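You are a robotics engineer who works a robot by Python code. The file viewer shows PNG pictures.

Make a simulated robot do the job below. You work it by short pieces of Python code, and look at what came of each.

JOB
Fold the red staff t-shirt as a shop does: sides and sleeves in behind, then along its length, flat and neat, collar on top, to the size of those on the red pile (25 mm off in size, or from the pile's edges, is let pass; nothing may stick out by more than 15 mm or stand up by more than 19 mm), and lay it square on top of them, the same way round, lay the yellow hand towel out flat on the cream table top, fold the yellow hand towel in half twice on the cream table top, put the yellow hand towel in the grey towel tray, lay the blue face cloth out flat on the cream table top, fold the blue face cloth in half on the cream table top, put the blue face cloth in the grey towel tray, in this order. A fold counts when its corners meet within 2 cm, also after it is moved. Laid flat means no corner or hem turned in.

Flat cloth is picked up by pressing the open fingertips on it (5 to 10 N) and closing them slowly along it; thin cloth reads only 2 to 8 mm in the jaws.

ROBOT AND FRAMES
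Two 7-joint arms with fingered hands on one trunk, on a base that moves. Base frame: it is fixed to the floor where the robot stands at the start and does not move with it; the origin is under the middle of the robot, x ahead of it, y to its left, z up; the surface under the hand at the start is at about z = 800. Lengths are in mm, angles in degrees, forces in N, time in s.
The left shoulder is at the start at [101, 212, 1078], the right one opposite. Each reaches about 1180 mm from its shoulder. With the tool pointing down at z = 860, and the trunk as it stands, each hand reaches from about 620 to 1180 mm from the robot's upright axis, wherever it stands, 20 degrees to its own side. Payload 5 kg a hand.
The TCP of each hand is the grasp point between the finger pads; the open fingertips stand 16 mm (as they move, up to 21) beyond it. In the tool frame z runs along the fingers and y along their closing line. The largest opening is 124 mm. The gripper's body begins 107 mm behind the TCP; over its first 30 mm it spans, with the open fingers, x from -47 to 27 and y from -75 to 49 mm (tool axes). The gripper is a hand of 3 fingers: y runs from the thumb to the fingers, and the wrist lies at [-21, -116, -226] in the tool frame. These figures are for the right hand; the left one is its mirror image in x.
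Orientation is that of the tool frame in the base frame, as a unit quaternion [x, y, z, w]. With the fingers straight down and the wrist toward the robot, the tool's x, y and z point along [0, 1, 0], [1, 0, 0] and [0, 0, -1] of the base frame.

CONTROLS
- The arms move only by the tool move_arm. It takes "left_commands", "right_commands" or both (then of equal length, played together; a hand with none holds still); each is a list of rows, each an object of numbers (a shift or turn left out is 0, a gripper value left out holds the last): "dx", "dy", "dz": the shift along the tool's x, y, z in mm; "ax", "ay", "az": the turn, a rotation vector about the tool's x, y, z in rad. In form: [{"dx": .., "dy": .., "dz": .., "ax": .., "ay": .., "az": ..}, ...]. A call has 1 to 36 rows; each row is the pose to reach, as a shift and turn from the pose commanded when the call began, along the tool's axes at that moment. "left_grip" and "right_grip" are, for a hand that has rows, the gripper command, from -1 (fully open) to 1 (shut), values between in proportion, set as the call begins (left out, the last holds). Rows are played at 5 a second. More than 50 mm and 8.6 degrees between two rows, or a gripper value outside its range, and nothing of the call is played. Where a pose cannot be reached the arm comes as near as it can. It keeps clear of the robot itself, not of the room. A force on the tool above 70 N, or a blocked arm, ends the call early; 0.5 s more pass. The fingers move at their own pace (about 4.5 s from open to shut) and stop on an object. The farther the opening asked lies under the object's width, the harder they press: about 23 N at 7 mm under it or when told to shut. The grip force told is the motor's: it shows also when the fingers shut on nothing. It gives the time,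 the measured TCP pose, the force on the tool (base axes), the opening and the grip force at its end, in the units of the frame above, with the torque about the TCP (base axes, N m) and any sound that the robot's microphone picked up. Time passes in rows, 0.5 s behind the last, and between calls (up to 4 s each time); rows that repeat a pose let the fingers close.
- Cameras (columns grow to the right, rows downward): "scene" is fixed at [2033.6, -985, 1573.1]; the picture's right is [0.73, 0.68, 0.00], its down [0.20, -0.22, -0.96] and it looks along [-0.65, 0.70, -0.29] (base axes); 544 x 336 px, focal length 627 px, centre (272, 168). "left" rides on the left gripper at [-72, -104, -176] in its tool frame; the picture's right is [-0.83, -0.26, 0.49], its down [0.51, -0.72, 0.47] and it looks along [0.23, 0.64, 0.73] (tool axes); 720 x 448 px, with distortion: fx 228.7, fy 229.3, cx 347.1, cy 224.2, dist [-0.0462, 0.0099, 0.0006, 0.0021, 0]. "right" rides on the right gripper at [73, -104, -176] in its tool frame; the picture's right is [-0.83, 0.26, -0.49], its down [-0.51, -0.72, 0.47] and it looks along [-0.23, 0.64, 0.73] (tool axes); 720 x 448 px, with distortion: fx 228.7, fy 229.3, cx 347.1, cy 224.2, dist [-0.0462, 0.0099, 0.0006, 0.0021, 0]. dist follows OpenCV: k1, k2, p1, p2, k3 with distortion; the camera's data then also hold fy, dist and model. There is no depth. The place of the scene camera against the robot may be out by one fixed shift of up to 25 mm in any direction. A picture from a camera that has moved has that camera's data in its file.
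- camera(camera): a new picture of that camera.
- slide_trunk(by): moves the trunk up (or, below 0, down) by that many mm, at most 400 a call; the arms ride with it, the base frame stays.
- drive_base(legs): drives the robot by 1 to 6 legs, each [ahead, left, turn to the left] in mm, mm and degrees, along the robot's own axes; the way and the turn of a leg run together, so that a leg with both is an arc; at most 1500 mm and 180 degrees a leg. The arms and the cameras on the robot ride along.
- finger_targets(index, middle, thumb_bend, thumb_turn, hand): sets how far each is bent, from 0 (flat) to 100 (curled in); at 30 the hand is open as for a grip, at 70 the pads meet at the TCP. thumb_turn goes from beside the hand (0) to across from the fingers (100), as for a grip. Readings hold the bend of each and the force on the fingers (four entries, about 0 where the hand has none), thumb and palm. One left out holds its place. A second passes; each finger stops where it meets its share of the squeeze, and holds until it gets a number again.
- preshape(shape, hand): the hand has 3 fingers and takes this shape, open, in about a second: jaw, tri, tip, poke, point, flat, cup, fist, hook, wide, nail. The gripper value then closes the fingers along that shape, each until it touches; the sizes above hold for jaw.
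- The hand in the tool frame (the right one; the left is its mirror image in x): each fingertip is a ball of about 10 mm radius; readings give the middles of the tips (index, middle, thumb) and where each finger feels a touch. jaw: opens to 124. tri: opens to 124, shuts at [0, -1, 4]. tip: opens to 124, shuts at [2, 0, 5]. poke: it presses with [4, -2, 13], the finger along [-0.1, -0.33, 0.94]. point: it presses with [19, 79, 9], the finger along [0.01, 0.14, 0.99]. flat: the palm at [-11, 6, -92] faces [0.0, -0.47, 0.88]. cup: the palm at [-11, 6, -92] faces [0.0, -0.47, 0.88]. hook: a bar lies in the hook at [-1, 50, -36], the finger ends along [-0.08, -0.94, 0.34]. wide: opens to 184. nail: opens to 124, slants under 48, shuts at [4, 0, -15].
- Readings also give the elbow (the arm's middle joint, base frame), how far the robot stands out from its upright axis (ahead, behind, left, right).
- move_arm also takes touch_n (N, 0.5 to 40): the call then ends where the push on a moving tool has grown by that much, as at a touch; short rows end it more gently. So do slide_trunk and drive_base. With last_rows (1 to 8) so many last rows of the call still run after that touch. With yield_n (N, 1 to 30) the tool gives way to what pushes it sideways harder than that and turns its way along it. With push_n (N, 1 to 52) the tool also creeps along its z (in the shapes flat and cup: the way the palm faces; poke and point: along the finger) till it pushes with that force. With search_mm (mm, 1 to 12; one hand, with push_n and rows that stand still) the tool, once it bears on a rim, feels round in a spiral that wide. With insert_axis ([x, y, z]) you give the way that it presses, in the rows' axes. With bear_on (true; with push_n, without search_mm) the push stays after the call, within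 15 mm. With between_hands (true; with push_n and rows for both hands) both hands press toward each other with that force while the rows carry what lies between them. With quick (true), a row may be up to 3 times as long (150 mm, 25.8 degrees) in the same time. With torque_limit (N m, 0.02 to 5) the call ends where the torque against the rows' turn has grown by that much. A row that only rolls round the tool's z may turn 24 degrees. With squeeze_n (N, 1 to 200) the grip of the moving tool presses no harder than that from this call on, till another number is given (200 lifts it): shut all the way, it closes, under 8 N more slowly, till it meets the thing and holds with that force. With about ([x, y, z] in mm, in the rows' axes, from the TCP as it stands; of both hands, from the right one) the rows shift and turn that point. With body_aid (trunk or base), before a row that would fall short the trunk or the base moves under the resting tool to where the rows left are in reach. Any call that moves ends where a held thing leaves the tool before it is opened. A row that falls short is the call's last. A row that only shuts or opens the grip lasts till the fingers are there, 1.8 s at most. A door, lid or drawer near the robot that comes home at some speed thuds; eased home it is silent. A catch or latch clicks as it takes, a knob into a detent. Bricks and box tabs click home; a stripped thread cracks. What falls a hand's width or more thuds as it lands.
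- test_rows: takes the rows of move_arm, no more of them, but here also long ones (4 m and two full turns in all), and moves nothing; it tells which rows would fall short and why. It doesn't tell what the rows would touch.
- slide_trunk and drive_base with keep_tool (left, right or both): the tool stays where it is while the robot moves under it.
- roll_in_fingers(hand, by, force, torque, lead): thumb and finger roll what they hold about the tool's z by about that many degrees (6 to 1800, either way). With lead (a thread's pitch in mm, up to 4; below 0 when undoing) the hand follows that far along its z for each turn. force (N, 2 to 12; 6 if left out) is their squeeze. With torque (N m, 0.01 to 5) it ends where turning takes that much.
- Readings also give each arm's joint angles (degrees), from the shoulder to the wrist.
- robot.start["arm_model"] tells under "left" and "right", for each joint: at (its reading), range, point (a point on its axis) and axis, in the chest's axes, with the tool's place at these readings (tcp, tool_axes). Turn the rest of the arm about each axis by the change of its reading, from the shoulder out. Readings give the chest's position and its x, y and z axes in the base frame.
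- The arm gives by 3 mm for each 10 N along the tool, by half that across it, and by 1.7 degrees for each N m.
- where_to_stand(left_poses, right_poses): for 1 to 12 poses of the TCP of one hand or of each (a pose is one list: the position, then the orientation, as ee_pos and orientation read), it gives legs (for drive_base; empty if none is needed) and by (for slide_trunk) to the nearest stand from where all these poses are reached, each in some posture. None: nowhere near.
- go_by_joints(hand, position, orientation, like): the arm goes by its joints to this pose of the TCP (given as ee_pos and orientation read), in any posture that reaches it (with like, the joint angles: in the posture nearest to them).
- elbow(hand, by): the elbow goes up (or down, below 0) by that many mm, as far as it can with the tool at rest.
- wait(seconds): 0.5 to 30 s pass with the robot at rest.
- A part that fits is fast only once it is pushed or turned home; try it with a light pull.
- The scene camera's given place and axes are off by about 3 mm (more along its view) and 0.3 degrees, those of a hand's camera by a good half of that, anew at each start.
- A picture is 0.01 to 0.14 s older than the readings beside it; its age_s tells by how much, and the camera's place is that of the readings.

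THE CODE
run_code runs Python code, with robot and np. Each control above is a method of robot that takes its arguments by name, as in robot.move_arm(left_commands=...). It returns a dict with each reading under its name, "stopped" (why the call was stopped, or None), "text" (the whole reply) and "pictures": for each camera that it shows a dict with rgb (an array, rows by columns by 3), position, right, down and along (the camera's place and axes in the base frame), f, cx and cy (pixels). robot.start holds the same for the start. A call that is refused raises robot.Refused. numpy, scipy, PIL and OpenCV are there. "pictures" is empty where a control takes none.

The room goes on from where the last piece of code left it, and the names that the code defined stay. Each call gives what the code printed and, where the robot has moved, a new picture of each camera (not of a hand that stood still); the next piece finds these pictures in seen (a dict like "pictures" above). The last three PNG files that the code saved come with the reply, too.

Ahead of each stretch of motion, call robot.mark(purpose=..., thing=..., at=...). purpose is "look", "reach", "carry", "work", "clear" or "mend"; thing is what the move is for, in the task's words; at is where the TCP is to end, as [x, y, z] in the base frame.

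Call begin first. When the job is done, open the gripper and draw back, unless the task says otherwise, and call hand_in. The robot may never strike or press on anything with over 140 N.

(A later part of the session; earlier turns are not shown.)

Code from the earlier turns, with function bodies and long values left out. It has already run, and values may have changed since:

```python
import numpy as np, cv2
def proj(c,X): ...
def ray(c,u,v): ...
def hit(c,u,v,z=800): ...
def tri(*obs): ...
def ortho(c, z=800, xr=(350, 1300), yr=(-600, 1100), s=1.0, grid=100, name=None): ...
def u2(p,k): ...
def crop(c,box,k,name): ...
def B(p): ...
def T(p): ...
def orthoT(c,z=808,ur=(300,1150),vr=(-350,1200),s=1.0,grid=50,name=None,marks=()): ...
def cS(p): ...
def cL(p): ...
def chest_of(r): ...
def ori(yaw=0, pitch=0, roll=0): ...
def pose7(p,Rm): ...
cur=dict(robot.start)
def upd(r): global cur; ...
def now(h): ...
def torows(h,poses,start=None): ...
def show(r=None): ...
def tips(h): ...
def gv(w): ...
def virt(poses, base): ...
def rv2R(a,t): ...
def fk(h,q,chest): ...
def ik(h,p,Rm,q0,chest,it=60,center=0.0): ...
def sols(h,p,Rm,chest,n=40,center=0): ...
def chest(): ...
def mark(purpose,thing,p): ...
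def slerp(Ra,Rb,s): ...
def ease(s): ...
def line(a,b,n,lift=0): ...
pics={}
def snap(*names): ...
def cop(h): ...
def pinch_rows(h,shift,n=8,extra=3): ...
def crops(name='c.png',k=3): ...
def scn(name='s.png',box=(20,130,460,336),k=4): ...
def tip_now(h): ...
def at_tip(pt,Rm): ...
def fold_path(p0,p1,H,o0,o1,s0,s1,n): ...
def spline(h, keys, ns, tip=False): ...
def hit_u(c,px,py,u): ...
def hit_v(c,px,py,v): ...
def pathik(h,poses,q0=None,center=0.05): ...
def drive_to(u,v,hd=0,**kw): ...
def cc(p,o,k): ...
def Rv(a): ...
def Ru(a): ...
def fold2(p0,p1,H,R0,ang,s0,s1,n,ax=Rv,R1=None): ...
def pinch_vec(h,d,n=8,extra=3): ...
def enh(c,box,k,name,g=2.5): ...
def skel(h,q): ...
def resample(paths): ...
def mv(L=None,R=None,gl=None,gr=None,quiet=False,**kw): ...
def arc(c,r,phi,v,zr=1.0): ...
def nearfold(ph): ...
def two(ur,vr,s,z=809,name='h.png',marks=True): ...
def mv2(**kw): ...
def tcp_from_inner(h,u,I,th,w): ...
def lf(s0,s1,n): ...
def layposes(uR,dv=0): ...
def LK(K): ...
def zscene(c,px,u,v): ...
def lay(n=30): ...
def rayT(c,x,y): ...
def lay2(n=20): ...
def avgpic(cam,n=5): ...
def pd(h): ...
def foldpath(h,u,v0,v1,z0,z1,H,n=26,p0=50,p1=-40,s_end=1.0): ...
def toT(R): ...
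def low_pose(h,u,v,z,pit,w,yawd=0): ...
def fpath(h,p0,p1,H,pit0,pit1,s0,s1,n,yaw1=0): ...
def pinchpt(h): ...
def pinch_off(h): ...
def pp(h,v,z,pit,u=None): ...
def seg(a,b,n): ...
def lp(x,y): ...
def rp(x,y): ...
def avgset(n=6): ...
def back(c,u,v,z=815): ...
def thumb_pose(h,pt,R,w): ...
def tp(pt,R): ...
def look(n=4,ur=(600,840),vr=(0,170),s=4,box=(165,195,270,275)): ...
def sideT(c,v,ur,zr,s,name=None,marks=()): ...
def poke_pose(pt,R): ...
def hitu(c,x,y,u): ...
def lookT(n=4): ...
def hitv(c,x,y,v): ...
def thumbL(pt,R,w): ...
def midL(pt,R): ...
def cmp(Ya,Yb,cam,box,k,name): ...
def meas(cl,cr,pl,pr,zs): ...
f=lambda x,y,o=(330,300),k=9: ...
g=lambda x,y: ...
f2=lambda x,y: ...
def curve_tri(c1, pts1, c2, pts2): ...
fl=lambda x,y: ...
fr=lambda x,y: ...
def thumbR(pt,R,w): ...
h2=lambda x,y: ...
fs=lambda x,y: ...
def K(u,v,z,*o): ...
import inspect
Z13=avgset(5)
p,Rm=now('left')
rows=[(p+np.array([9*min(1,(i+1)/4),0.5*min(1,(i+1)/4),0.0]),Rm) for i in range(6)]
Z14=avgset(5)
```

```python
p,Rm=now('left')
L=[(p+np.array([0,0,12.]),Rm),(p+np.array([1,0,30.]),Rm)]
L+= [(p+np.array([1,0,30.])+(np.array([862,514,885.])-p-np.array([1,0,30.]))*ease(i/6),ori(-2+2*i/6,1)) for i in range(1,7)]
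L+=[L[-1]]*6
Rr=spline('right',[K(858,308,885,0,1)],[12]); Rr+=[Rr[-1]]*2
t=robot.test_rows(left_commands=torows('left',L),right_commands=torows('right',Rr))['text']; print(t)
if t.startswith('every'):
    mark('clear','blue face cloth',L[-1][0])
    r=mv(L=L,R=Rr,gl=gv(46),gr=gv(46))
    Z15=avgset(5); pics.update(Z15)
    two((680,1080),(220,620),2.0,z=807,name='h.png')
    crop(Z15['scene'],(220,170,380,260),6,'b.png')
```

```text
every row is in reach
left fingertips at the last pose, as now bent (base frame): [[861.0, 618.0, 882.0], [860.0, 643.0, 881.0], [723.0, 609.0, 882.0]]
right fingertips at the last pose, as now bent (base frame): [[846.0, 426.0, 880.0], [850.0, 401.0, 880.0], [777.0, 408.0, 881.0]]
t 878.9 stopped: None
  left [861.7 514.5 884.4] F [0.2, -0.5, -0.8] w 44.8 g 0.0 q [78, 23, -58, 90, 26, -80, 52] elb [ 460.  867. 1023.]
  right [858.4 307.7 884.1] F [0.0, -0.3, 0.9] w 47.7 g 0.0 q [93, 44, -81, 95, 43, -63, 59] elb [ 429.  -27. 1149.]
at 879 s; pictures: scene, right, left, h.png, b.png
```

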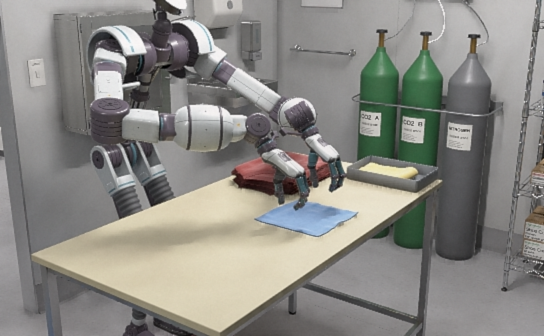

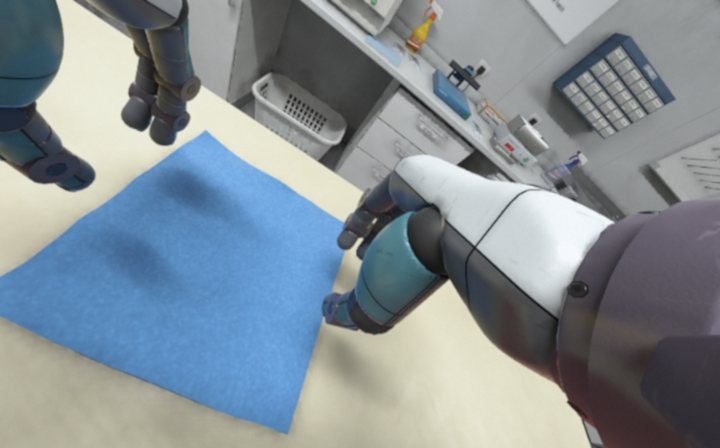

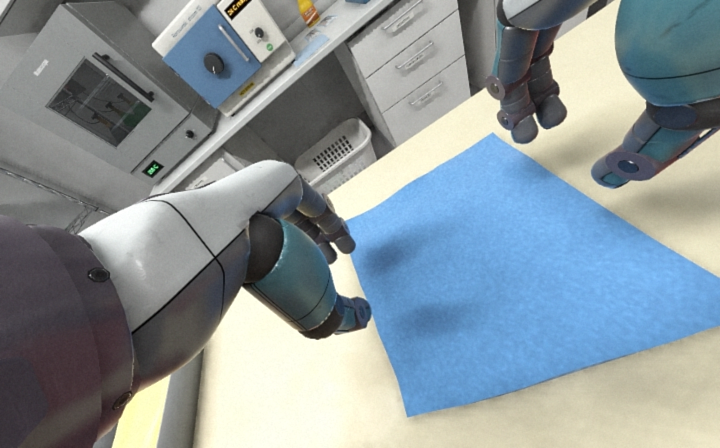

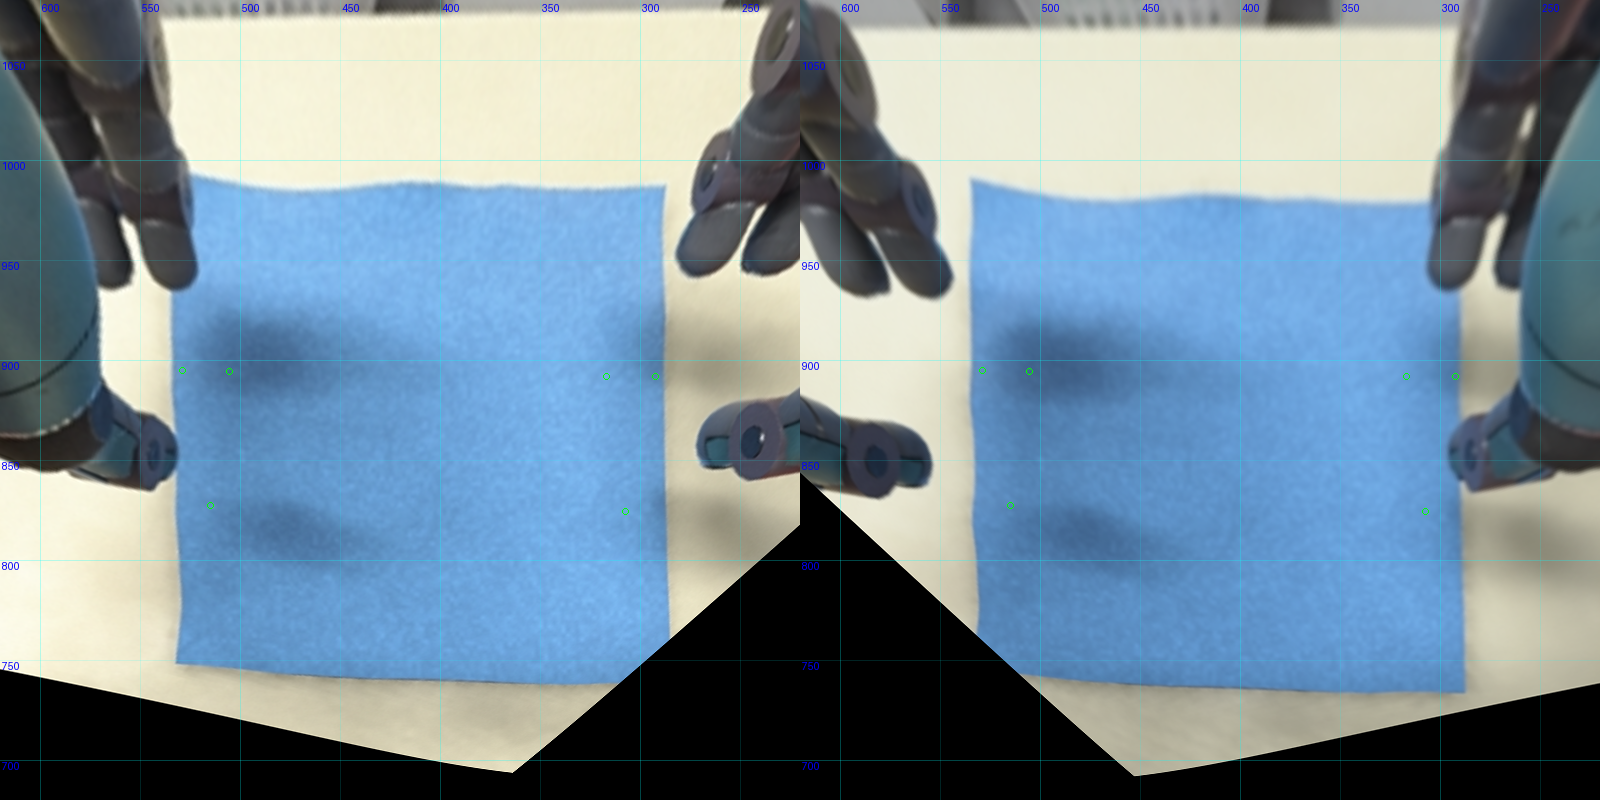

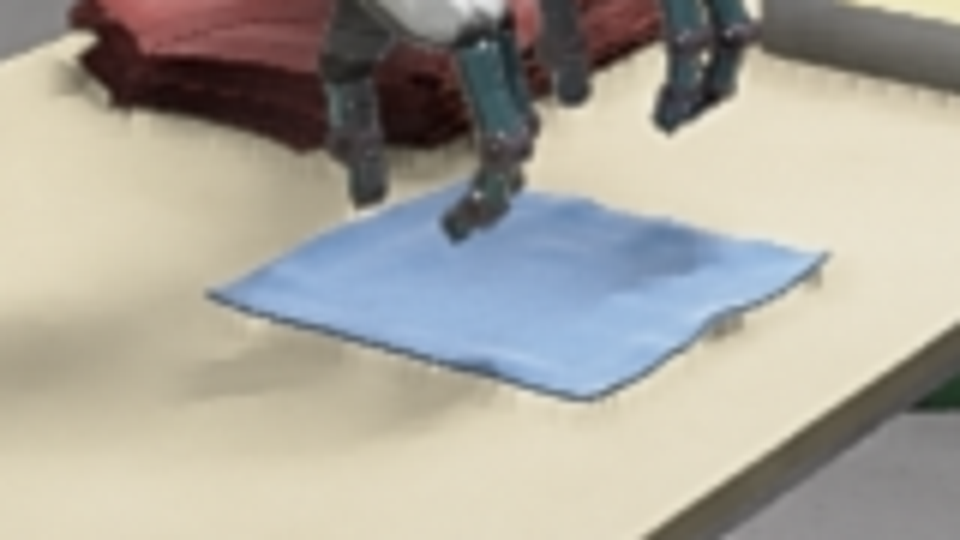

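```python
L=seg(now('left'),np.array([867.5,513,826.]),5); Rr=seg(now('right'),np.array([858.,311,824.]),5)
L=[(p,ori(0,1)) for p,_ in L]; Rr=[(p,ori(0,1)) for p,_ in Rr]
t=robot.test_rows(left_commands=torows('left',L),right_commands=torows('right',Rr))['text']; print(t[:60])
assert t.startswith('every')
mark('reach','blue face cloth',L[-1][0])
mv2(L=L,R=Rr)
mv2(L=[now('left')]*6,R=[now('right')]*6,push_n=6)
print(tips('left').round(1),tips('right').round(1))
Z16=avgset(4); pics.update(Z16)
two((680,1080),(220,620),2.0,z=806,name='h.png')
```

```text
every row is in reach
left fingertips at the last pose, as n
t 880.4 stopped: None
  left [867.4 512.  825.9] F [-0.1, -0.3, -0.9] w 44.8 g 0.0 q [75, 22, -60, 86, 24, -75, 53] elb [ 451.  858. 1005.]
  right [856.9 311.7 823.6] F [0.1, 0.2, 0.8] w 47.7 g 0.0 q [89, 43, -82, 92, 39, -59, 61] elb [ 428.  -17. 1123.]
t 882.1 stopped: None
  left [867.6 512.1 819.5] F [0.3, -0.5, 5.7] w 46.7 g 0.0 q [75, 22, -60, 85, 23, -74, 53] elb [ 449.  857. 1002.]
  right [857.5 311.3 818.3] F [-0.3, 0.3, 4.4] w 47.7 g 0.0 q [89, 43, -82, 91, 39, -59, 61] elb [ 428.  -16. 1120.]
[[900.6 503.7 816. ]
 [900.1 528.  814.9]
 [833.1 511.7 815. ]] [[890.9 320.2 813.5]
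 [890.7 296.  814.2]
 [823.2 310.8 814.9]]
at 882 s; pictures: scene, right, left, h.png
```

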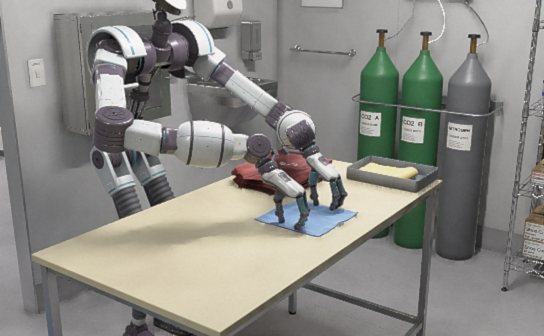

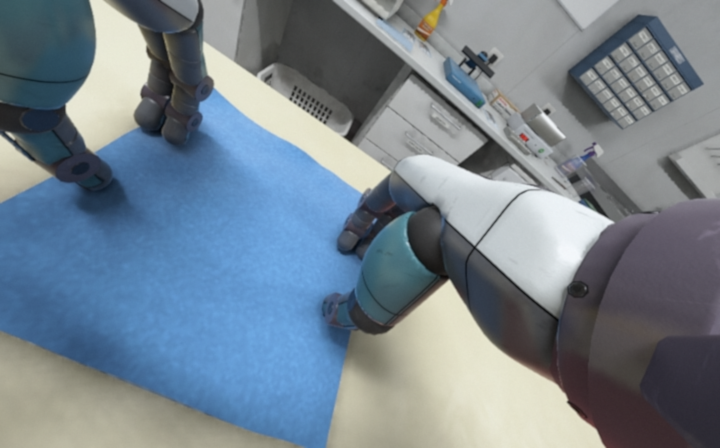

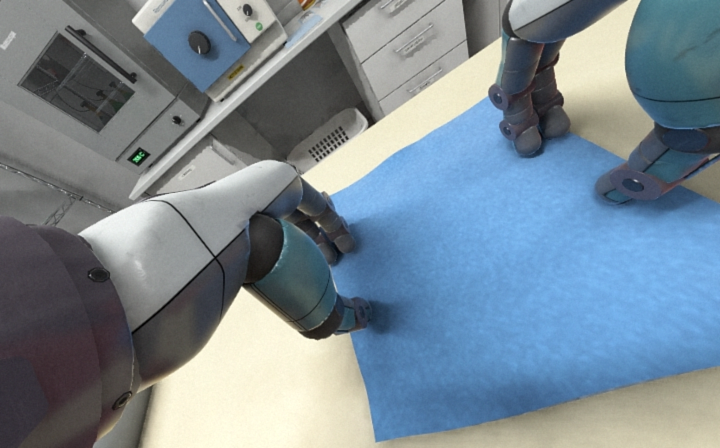

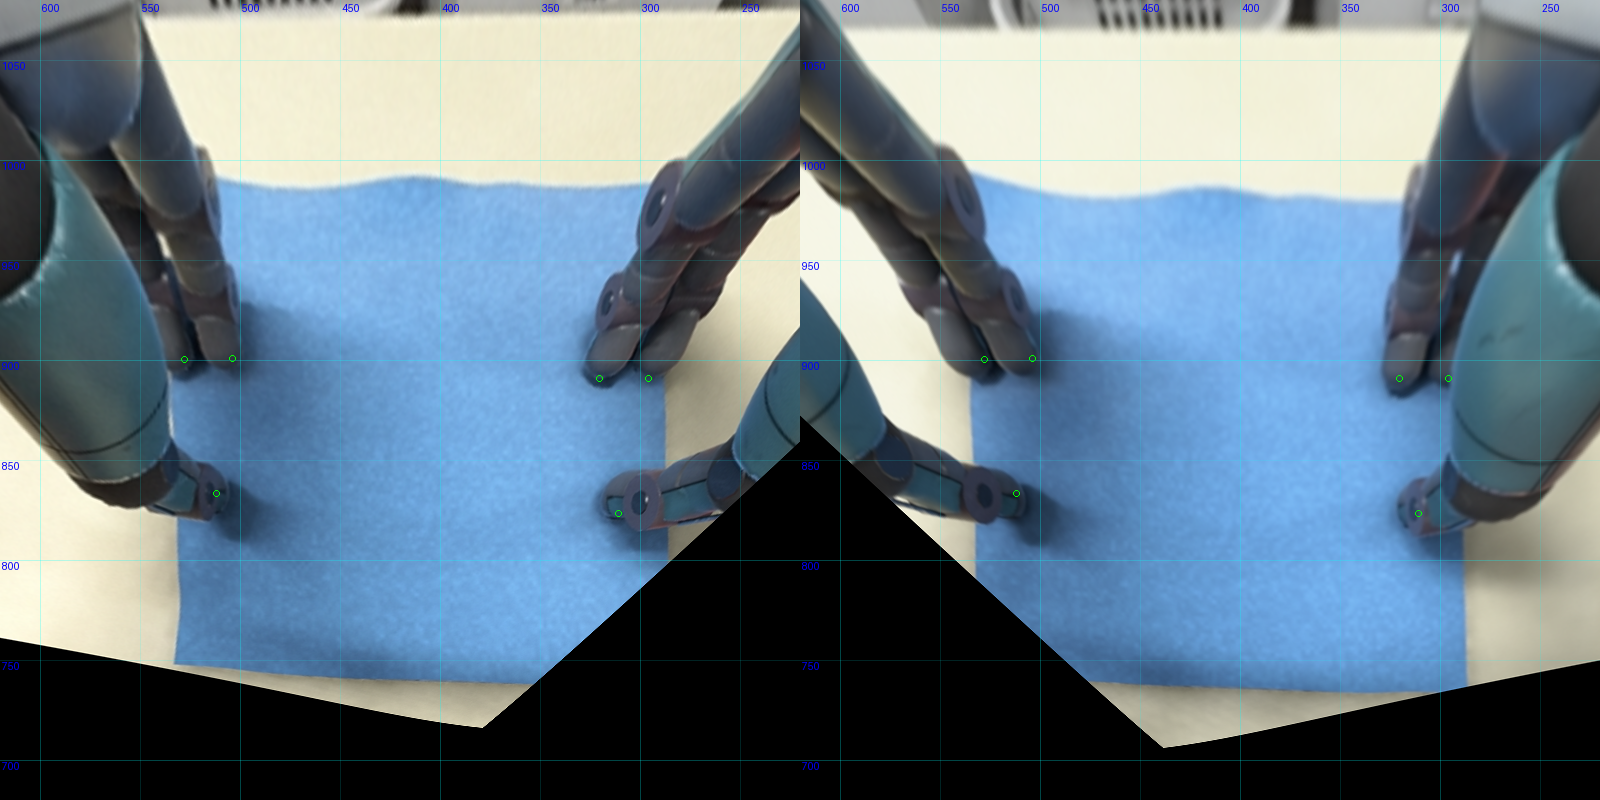

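```python
mark('work','blue face cloth',now('left')[0])
mv2(L=[now('left')]*12,R=[now('right')]*12,gl=1,gr=1,push_n=7)
print(pd('left'),pd('right'),tips('left').round(1),tips('right').round(1))
Z17=avgset(4); pics.update(Z17)
two((680,1080),(220,620),2.0,z=806,name='h.png')
crop(Z17['scene'],(220,170,380,260),6,'b.png')
```

```text
t 886.8 stopped: None
  left [867.2 511.9 820.8] F [-0.1, -1.8, 7.2] w 0.0 g 13.7 q [75, 22, -60, 86, 23, -74, 53] elb [ 449.  857. 1002.]
  right [857.8 311.4 819.2] F [0.6, -0.4, 7.3] w 0.0 g 13.5 q [89, 43, -82, 91, 39, -59, 61] elb [ 428.  -16. 1120.]
[22.8 24.4] [22.  28.4] [[874.2 503.4 815. ]
 [871.8 526.7 816.4]
 [852.9 511.2 816.4]] [[861.8 320.6 814.4]
 [865.2 295.9 813.6]
 [841.7 311.8 813.2]]
at 887 s; pictures: scene, right, left, h.png, b.png
```

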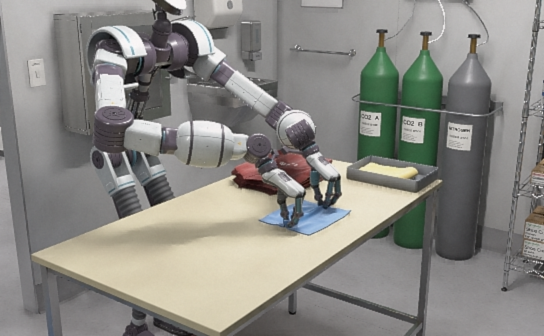

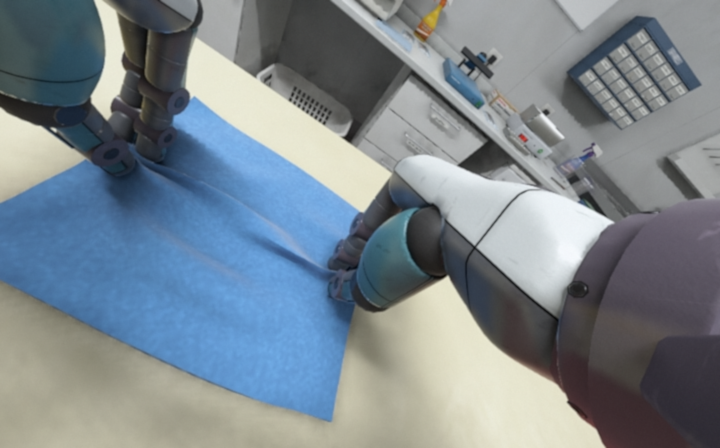

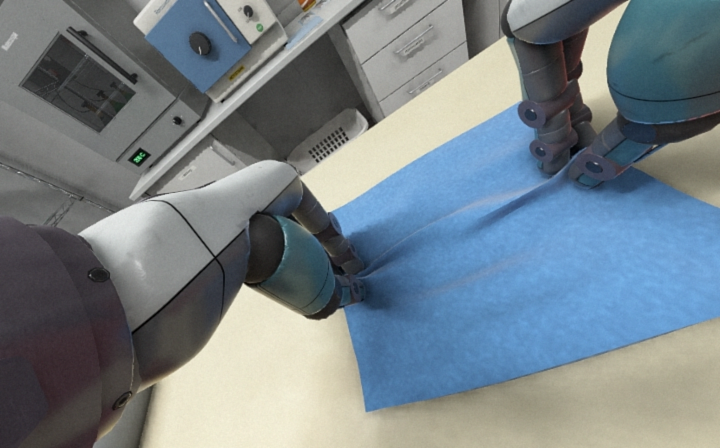

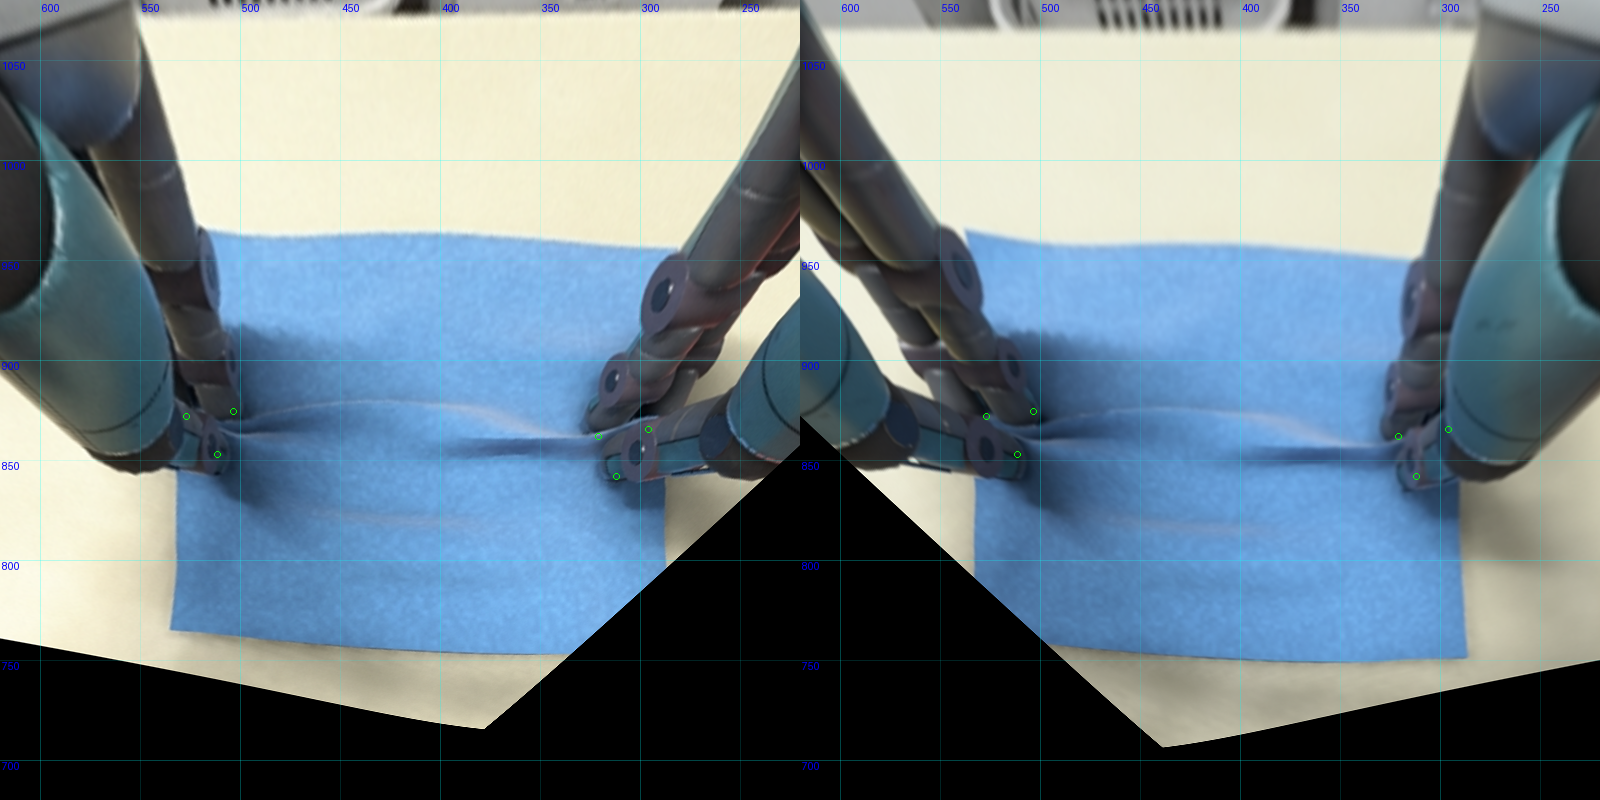

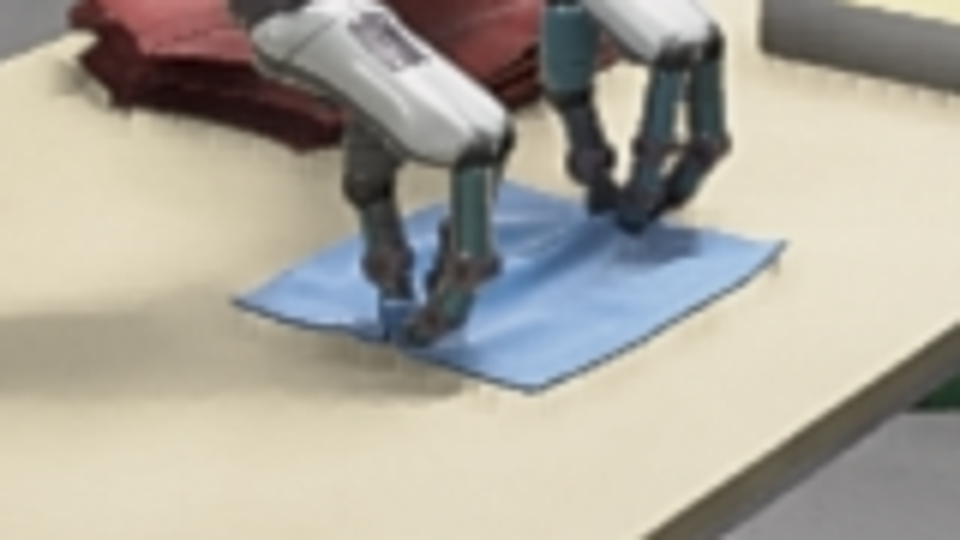

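```python
pl,_=now('left'); pr,_=now('right')
L=spline('left',[K(868,512,850,0,2),K(890,500,925,0,14),K(1000,450,968,0,34)],[4,5,8])
Rr=spline('right',[K(860,311,849,0,2),K(886,299,924,0,14),K(998,248,967,0,34)],[4,5,8])
t=robot.test_rows(left_commands=torows('left',L),right_commands=torows('right',Rr))['text']; print(t[:60])
assert t.startswith('every')
mark('work','blue face cloth',L[-1][0])
mv2(L=L,R=Rr)
print(pd('left'),pd('right'))
Z18=avgset(4); pics.update(Z18)
crop(Z18['scene'],(240,140,400,260),6,'b.png')
sideT(Z18['scene'],226,(880,1140),(790,1000),4,name='a.png')
```

```text
every row is in reach
left fingertips at the last pose, as n
t 890.7 stopped: None
  left [1000.   450.1  963.1] F [1.0, -0.6, -1.4] w 0.0 g 13.9 q [81, 15, -61, 79, -6, -59, 65] elb [ 486.  800. 1030.]
  right [997.9 247.8 963.5] F [-0.2, -0.2, 0.0] w 0.0 g 14.1 q [88, 45, -74, 87, 7, -42, 74] elb [ 418.  -31. 1127.]
[21.8 24.9] [22.3 26.1]
at 891 s; pictures: scene, right, left, b.png, a.png
```

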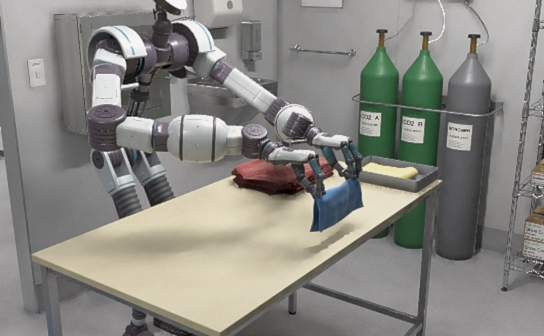

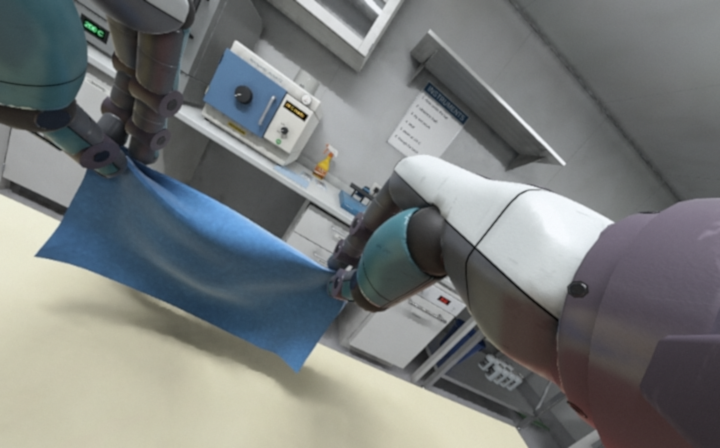

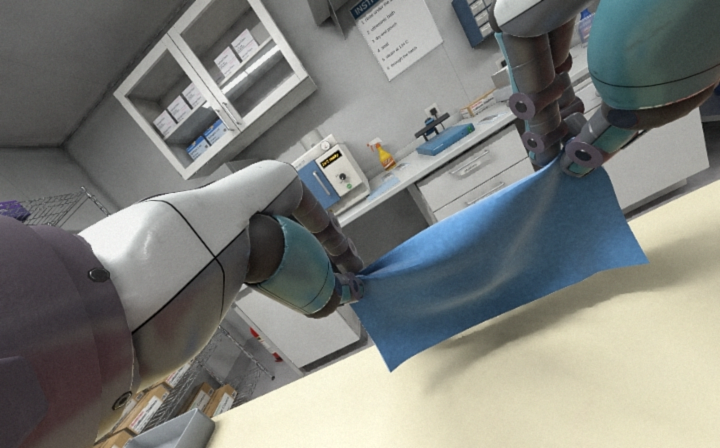

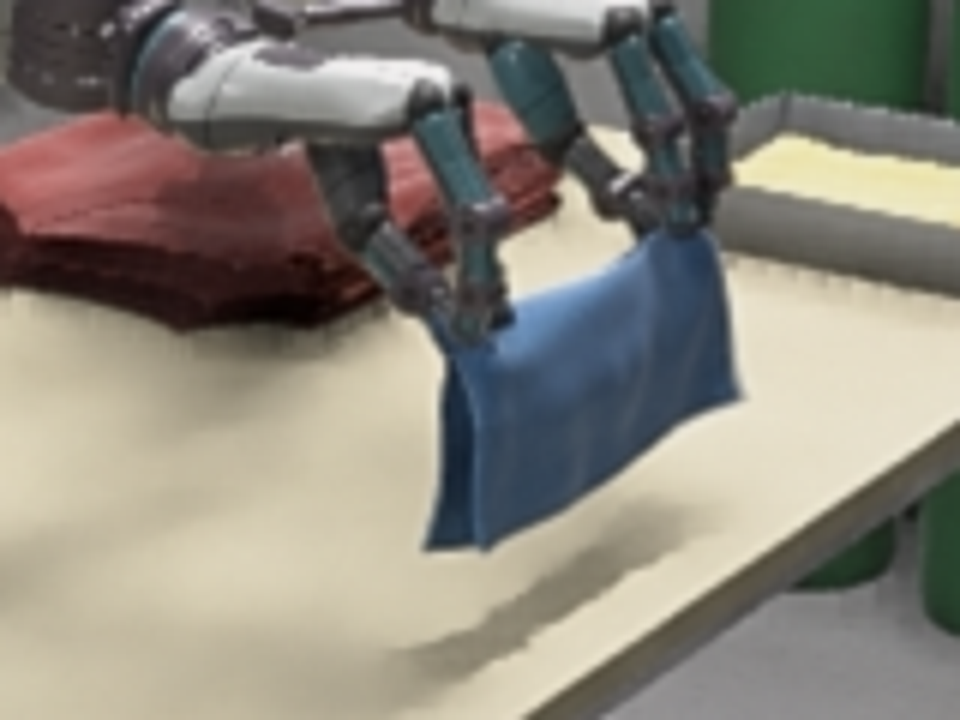

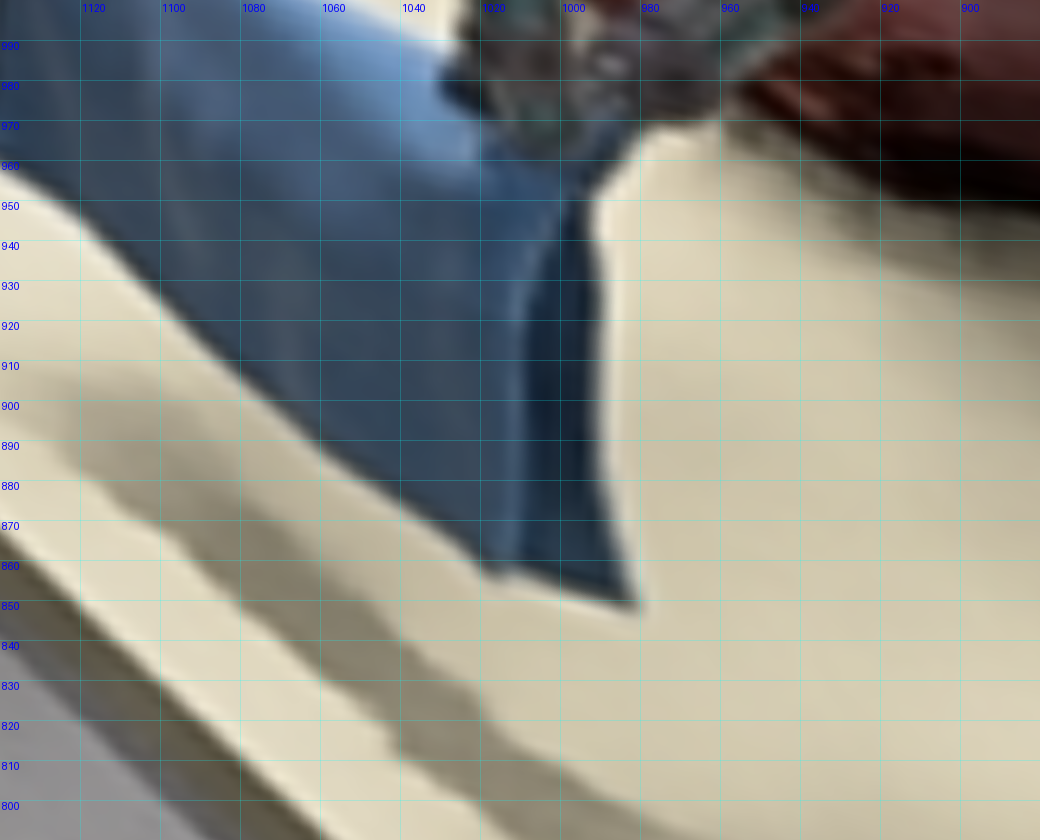

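```python
def pair(u,v,z,pit): return K(u,v,z,0,pit),K(u-2,v-202.3,z,0,pit)
keys=[pair(1095,425,945,40),pair(1114,415,878,42),pair(1075,412,856,42),pair(980,405,840,42),pair(850,398,832,42)]
L=spline('left',[k[0] for k in keys],[6,5,4,6,9]); Rr=spline('right',[k[1] for k in keys],[6,5,4,6,9])
print(robot.test_rows(left_commands=torows('left',L),right_commands=torows('right',Rr))['text'][:600])
for u in (860,890,920):
    for yaw in (-90,-80):
        t=robot.test_rows(left_commands=torows('left',[K(u,400,960,-30,10),K(u,380,900,yaw,1),K(u,380,825,yaw,1)]))['text']
        print(u,yaw,t[:110].replace('\n',' '))
```

```text
every row is in reach
left fingertips at the last pose, as now bent (base frame): [[804.0, 495.0, 832.0], [799.0, 517.0, 831.0], [787.0, 499.0, 820.0]]
right fingertips at the last pose, as now bent (base frame): [[823.0, 310.0, 831.0], [826.0, 286.0, 831.0], [809.0, 299.0, 818.0]]
860 -90 every row is in reach left fingertips at the last pose, as now bent (base frame): [[799.0, 476.0, 819.0], [821
860 -80 every row is in reach left fingertips at the last pose, as now bent (base frame): [[800.0, 475.0, 819.0], [821
890 -90 every row is in reach left fingertips at the last pose, as now bent (base frame): [[828.0, 479.0, 819.0], [851
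890 -80 every row is in reach left fingertips at the last pose, as now bent (base frame): [[830.0, 478.0, 819.0], [851
920 -90 every row is in reach left fingertips at the last pose, as now bent (base frame): [[858.0, 483.0, 819.0], [881
920 -80 every row is in reach left fingertips at the last pose, as now bent (base frame): [[860.0, 482.0, 819.0], [881
at 893 s; pictures: scene
```

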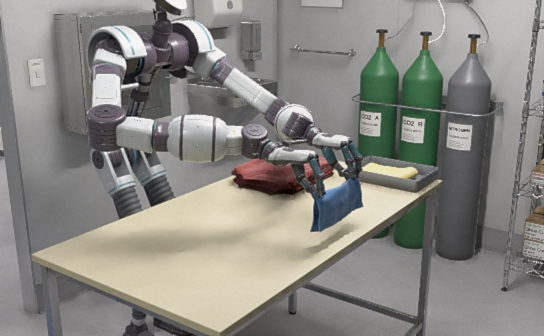

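```python
mark('work','blue face cloth',L[-1][0])
mv2(L=L,R=Rr)
print(pd('left'),pd('right'),tips('left').round(1),tips('right').round(1))
Z19=avgset(4); pics.update(Z19)
crop(Z19['scene'],(220,170,380,270),6,'b.png')
two((760,1060),(110,490),2.1,z=812,name='h.png')
```

```text
t 899.4 stopped: None
  left [843.9 391.8 840.8] F [-1.4, -4.0, -1.9] w 0.0 g 13.9 q [63, 15, -66, 91, -34, -64, 80] elb [391. 801. 919.]
  right [839.  191.2 832.9] F [-0.2, -0.9, 0.3] w 0.0 g 14.1 q [56, 53, -57, 100, -30, -40, 94] elb [ 263.  -84. 1022.]
[23.  24.9] [22.3 26.1] [[854.6 384.  842.7]
 [851.2 407.9 840.5]
 [837.3 390.7 829. ]] [[846.5 200.  833. ]
 [847.  176.2 833.1]
 [830.7 191.5 819.7]]
at 900 s; pictures: scene, right, left, b.png, h.png
```

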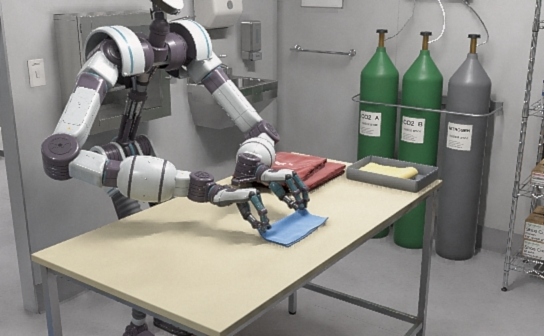

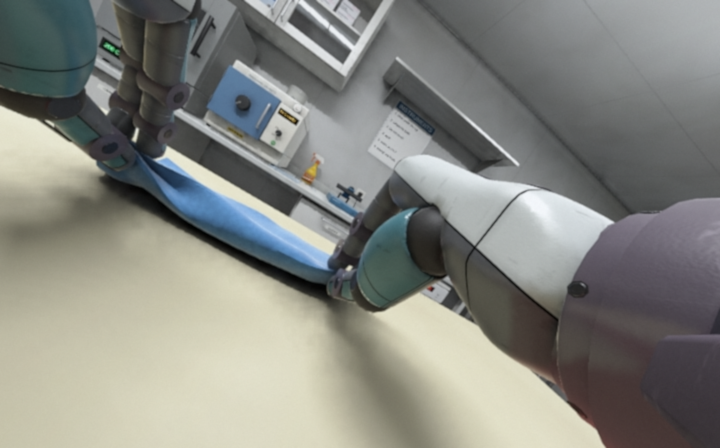

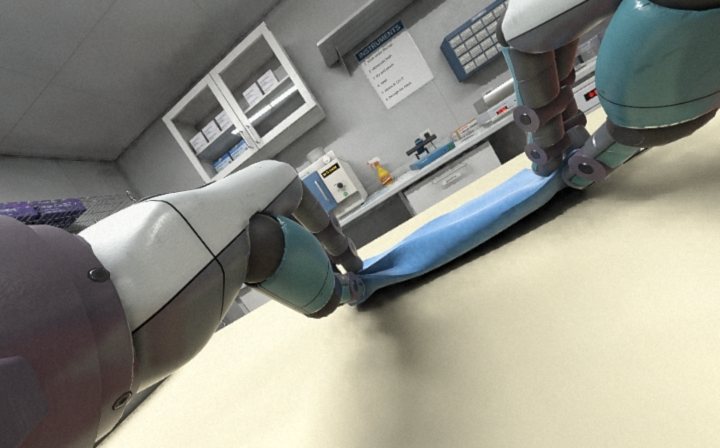

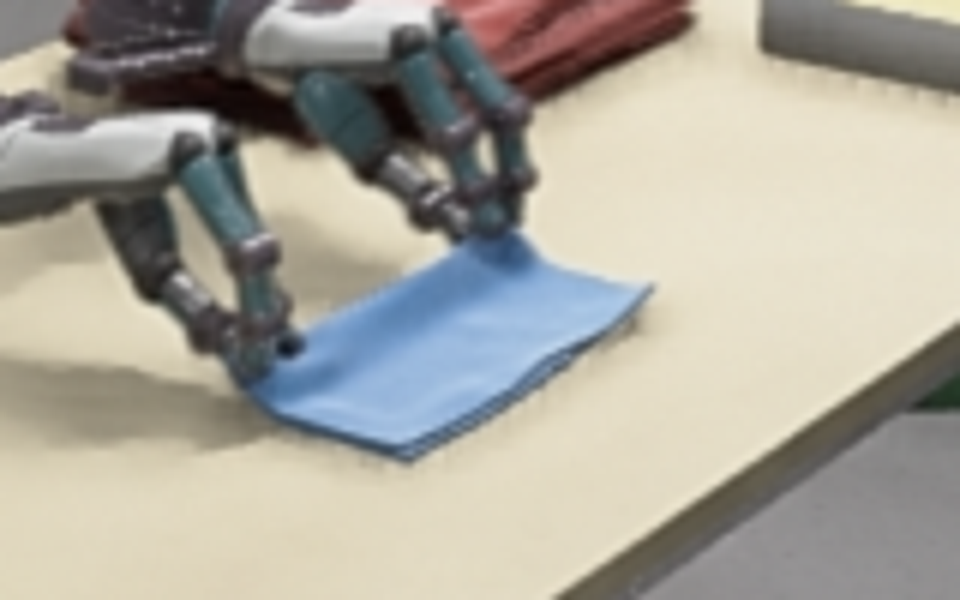

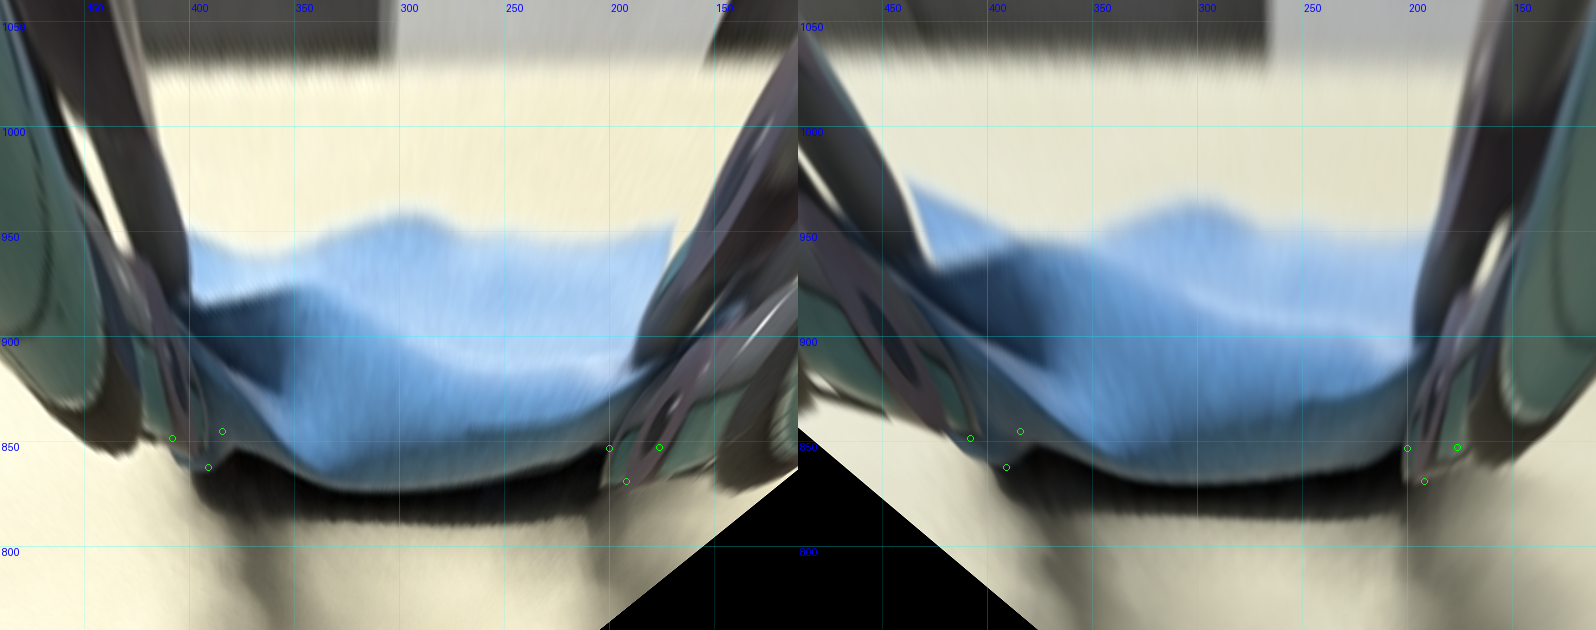

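```python
crop(Z19['scene'],(170,90,360,220),6,'b.png')
crop(Z15['scene'],(170,90,360,220),6,'a.png')
print(cur['text'][:1500])
p,Rm=now('left'); print('wrist',p+toT(Rm)@np.array([21,-116,-226]),'elbow',T(cur['left_elbow']),'chest',T(cur['chest position']),cur['trunk travel left (down, up)'])
print(toT(Rm).round(3),toT(ori(0,42)).round(3))
```

```text
clock: 899.4
left_ee_pos: [788.1, 494.5, 840.8]
left_orientation: [0.619, 0.697, 0.272, 0.241]
left_contact_force: [-1.4, -4.0, -1.9]
left_moment: [0.25, -0.28, 0.29]
left_gripper_width: 0.0
left_grip_force: 13.9
left_shape: jaw
left_bend: [68.0, 71.0, 69.0, 100.0]
left_finger forces: [0.1, 0.1, 0.1, 0.0, 0.1, 0.0]
left_fingertips: [[-7.7, 9.2, 5.9], [16.1, 5.1, 5.1], [-1.2, -12.8, 4.3]]
left_joint angles: [62.8, 15.4, -66.4, 90.8, -34.4, -63.8, 80.1]
left_elbow: [287.0, 844.1, 919.1]
right_ee_pos: [808.4, 294.8, 832.9]
right_orientation: [0.617, 0.699, 0.273, 0.236]
right_contact_force: [-0.2, -0.9, 0.3]
right_moment: [0.06, 0.06, 0.1]
right_gripper_width: 0.0
right_grip_force: 14.1
right_shape: jaw
right_bend: [68.0, 71.0, 70.0, 100.0]
right_finger forces: [0.0, 0.0, 0.1, 0.0, 0.0, 0.1]
right_fingertips: [[8.8, 5.6, 5.1], [-15.0, 6.1, 5.2], [0.3, -15.0, 4.2]]
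right_joint angles: [55.5, 53.4, -57.0, 100.4, -29.9, -39.6, 93.9]
right_elbow: [271.9, -50.1, 1022.0]
left joints allow a turn about the tool's z of: [110.0, -140.0]
right joints allow a turn about the tool's z of: [220.0, -300.0]
the left forearm leant on something, up to 134 N
trunk travel left (down, up): [-466.0, 97.0]
robot x, y, heading: [-39.9, 493.0, 6.8]
stands out: [850.0, 260.0, 390.0, 680.0]
chest position: [-6.8, 491.1, 1283.6]
chest axes: [[0.9101, 0.1173, -0.3974], [-0.126, 0.992, 0.0043], [0.3947, 0.0461, 0.9176]]
wrist [605.65902749 414.41459302 928.67298746] elbow [390.53070173 801.47338135 919.1       ] chest [  54.80477103  488.0797958  1283.6       ] [-466.0, 97.0]
[[ 0.007  0.736  0.677]
 [ 1.    -0.006 -0.004]
 [ 0.001  0.677 -0.736]] [[ 0.     0.743  0.669]
 [ 1.    -0.    -0.   ]
 [ 0.     0.669 -0.743]]
at 900 s; pictures: b.png, a.png
```

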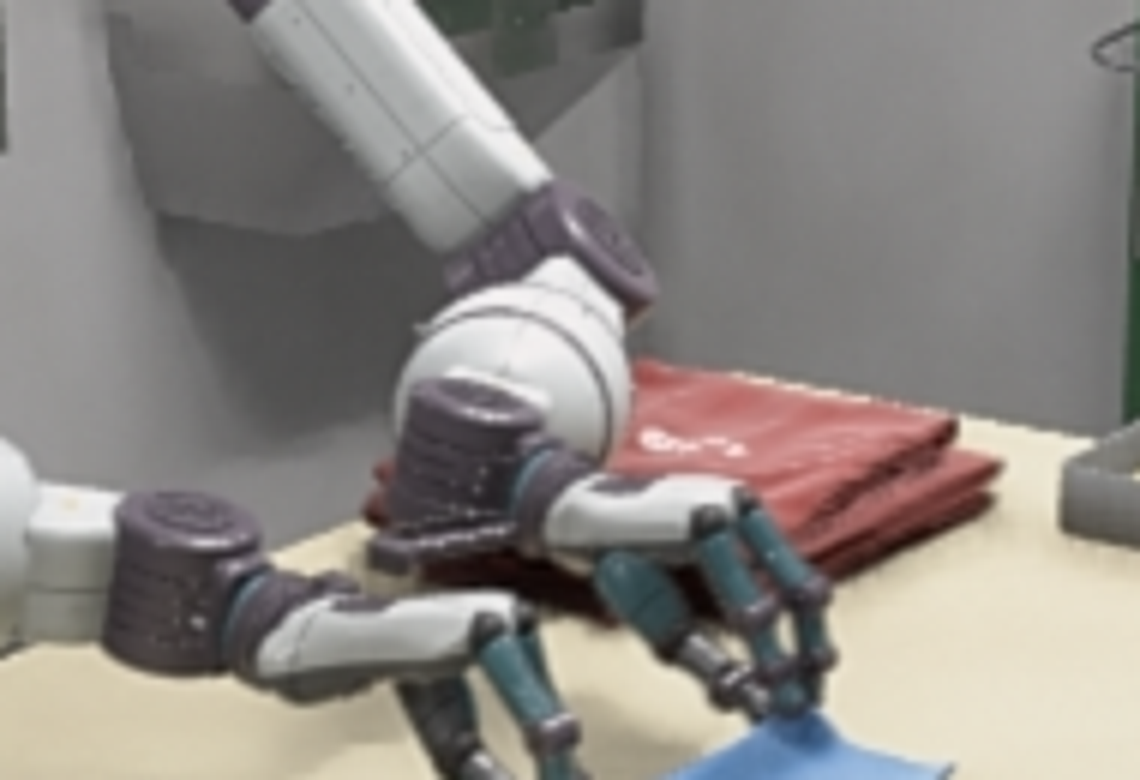

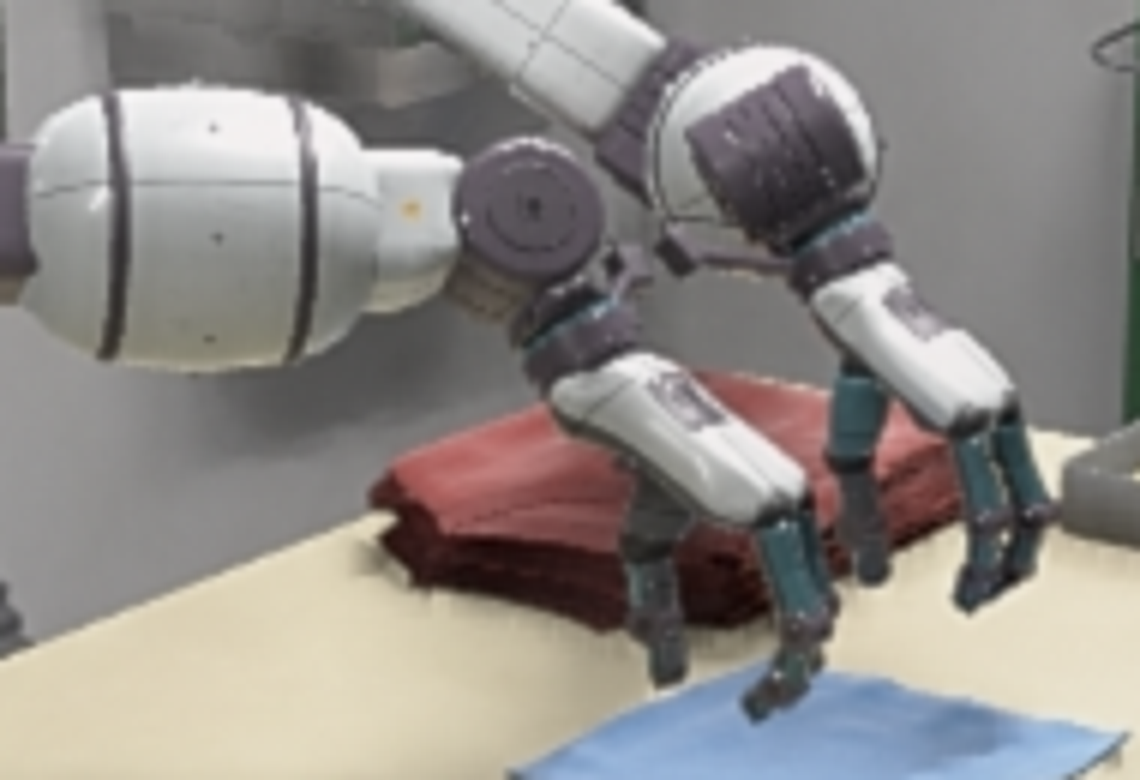

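```python
Z20=avgset(8)
cmp(Z18,Z20,'scene',(220,135,360,205),9,'a.png')
am=robot.start['arm_model']['left']; print(type(am), am.keys() if isinstance(am,dict) else len(am))
print(str(am)[:1500])
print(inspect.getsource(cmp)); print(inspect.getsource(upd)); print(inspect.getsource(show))
```

```text
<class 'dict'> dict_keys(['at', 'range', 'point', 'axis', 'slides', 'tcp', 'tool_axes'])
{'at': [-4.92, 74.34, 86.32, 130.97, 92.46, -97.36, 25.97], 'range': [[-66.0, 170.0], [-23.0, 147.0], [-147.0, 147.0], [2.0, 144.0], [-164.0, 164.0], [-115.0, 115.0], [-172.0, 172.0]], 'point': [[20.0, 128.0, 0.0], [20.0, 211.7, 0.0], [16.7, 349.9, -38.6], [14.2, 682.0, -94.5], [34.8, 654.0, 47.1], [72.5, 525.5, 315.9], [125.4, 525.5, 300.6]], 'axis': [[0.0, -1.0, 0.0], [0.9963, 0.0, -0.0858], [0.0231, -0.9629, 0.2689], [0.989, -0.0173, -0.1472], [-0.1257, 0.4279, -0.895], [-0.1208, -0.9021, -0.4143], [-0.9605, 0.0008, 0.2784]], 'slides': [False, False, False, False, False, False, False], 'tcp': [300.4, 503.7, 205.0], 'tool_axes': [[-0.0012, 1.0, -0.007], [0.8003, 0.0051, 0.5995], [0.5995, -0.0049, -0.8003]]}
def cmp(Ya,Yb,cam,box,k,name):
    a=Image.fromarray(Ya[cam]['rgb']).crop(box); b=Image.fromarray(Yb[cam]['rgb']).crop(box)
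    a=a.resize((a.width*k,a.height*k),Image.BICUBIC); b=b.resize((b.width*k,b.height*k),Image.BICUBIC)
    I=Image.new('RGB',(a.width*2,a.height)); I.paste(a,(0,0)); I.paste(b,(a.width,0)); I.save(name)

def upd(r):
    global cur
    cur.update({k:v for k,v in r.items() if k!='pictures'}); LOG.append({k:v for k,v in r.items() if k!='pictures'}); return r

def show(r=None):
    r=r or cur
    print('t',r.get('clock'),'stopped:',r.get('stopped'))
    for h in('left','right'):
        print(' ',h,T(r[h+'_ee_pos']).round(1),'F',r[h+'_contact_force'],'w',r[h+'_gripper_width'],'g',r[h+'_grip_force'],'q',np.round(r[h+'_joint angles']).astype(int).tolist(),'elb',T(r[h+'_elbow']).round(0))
at 901 s; pictures: none, as the robot has not moved
```

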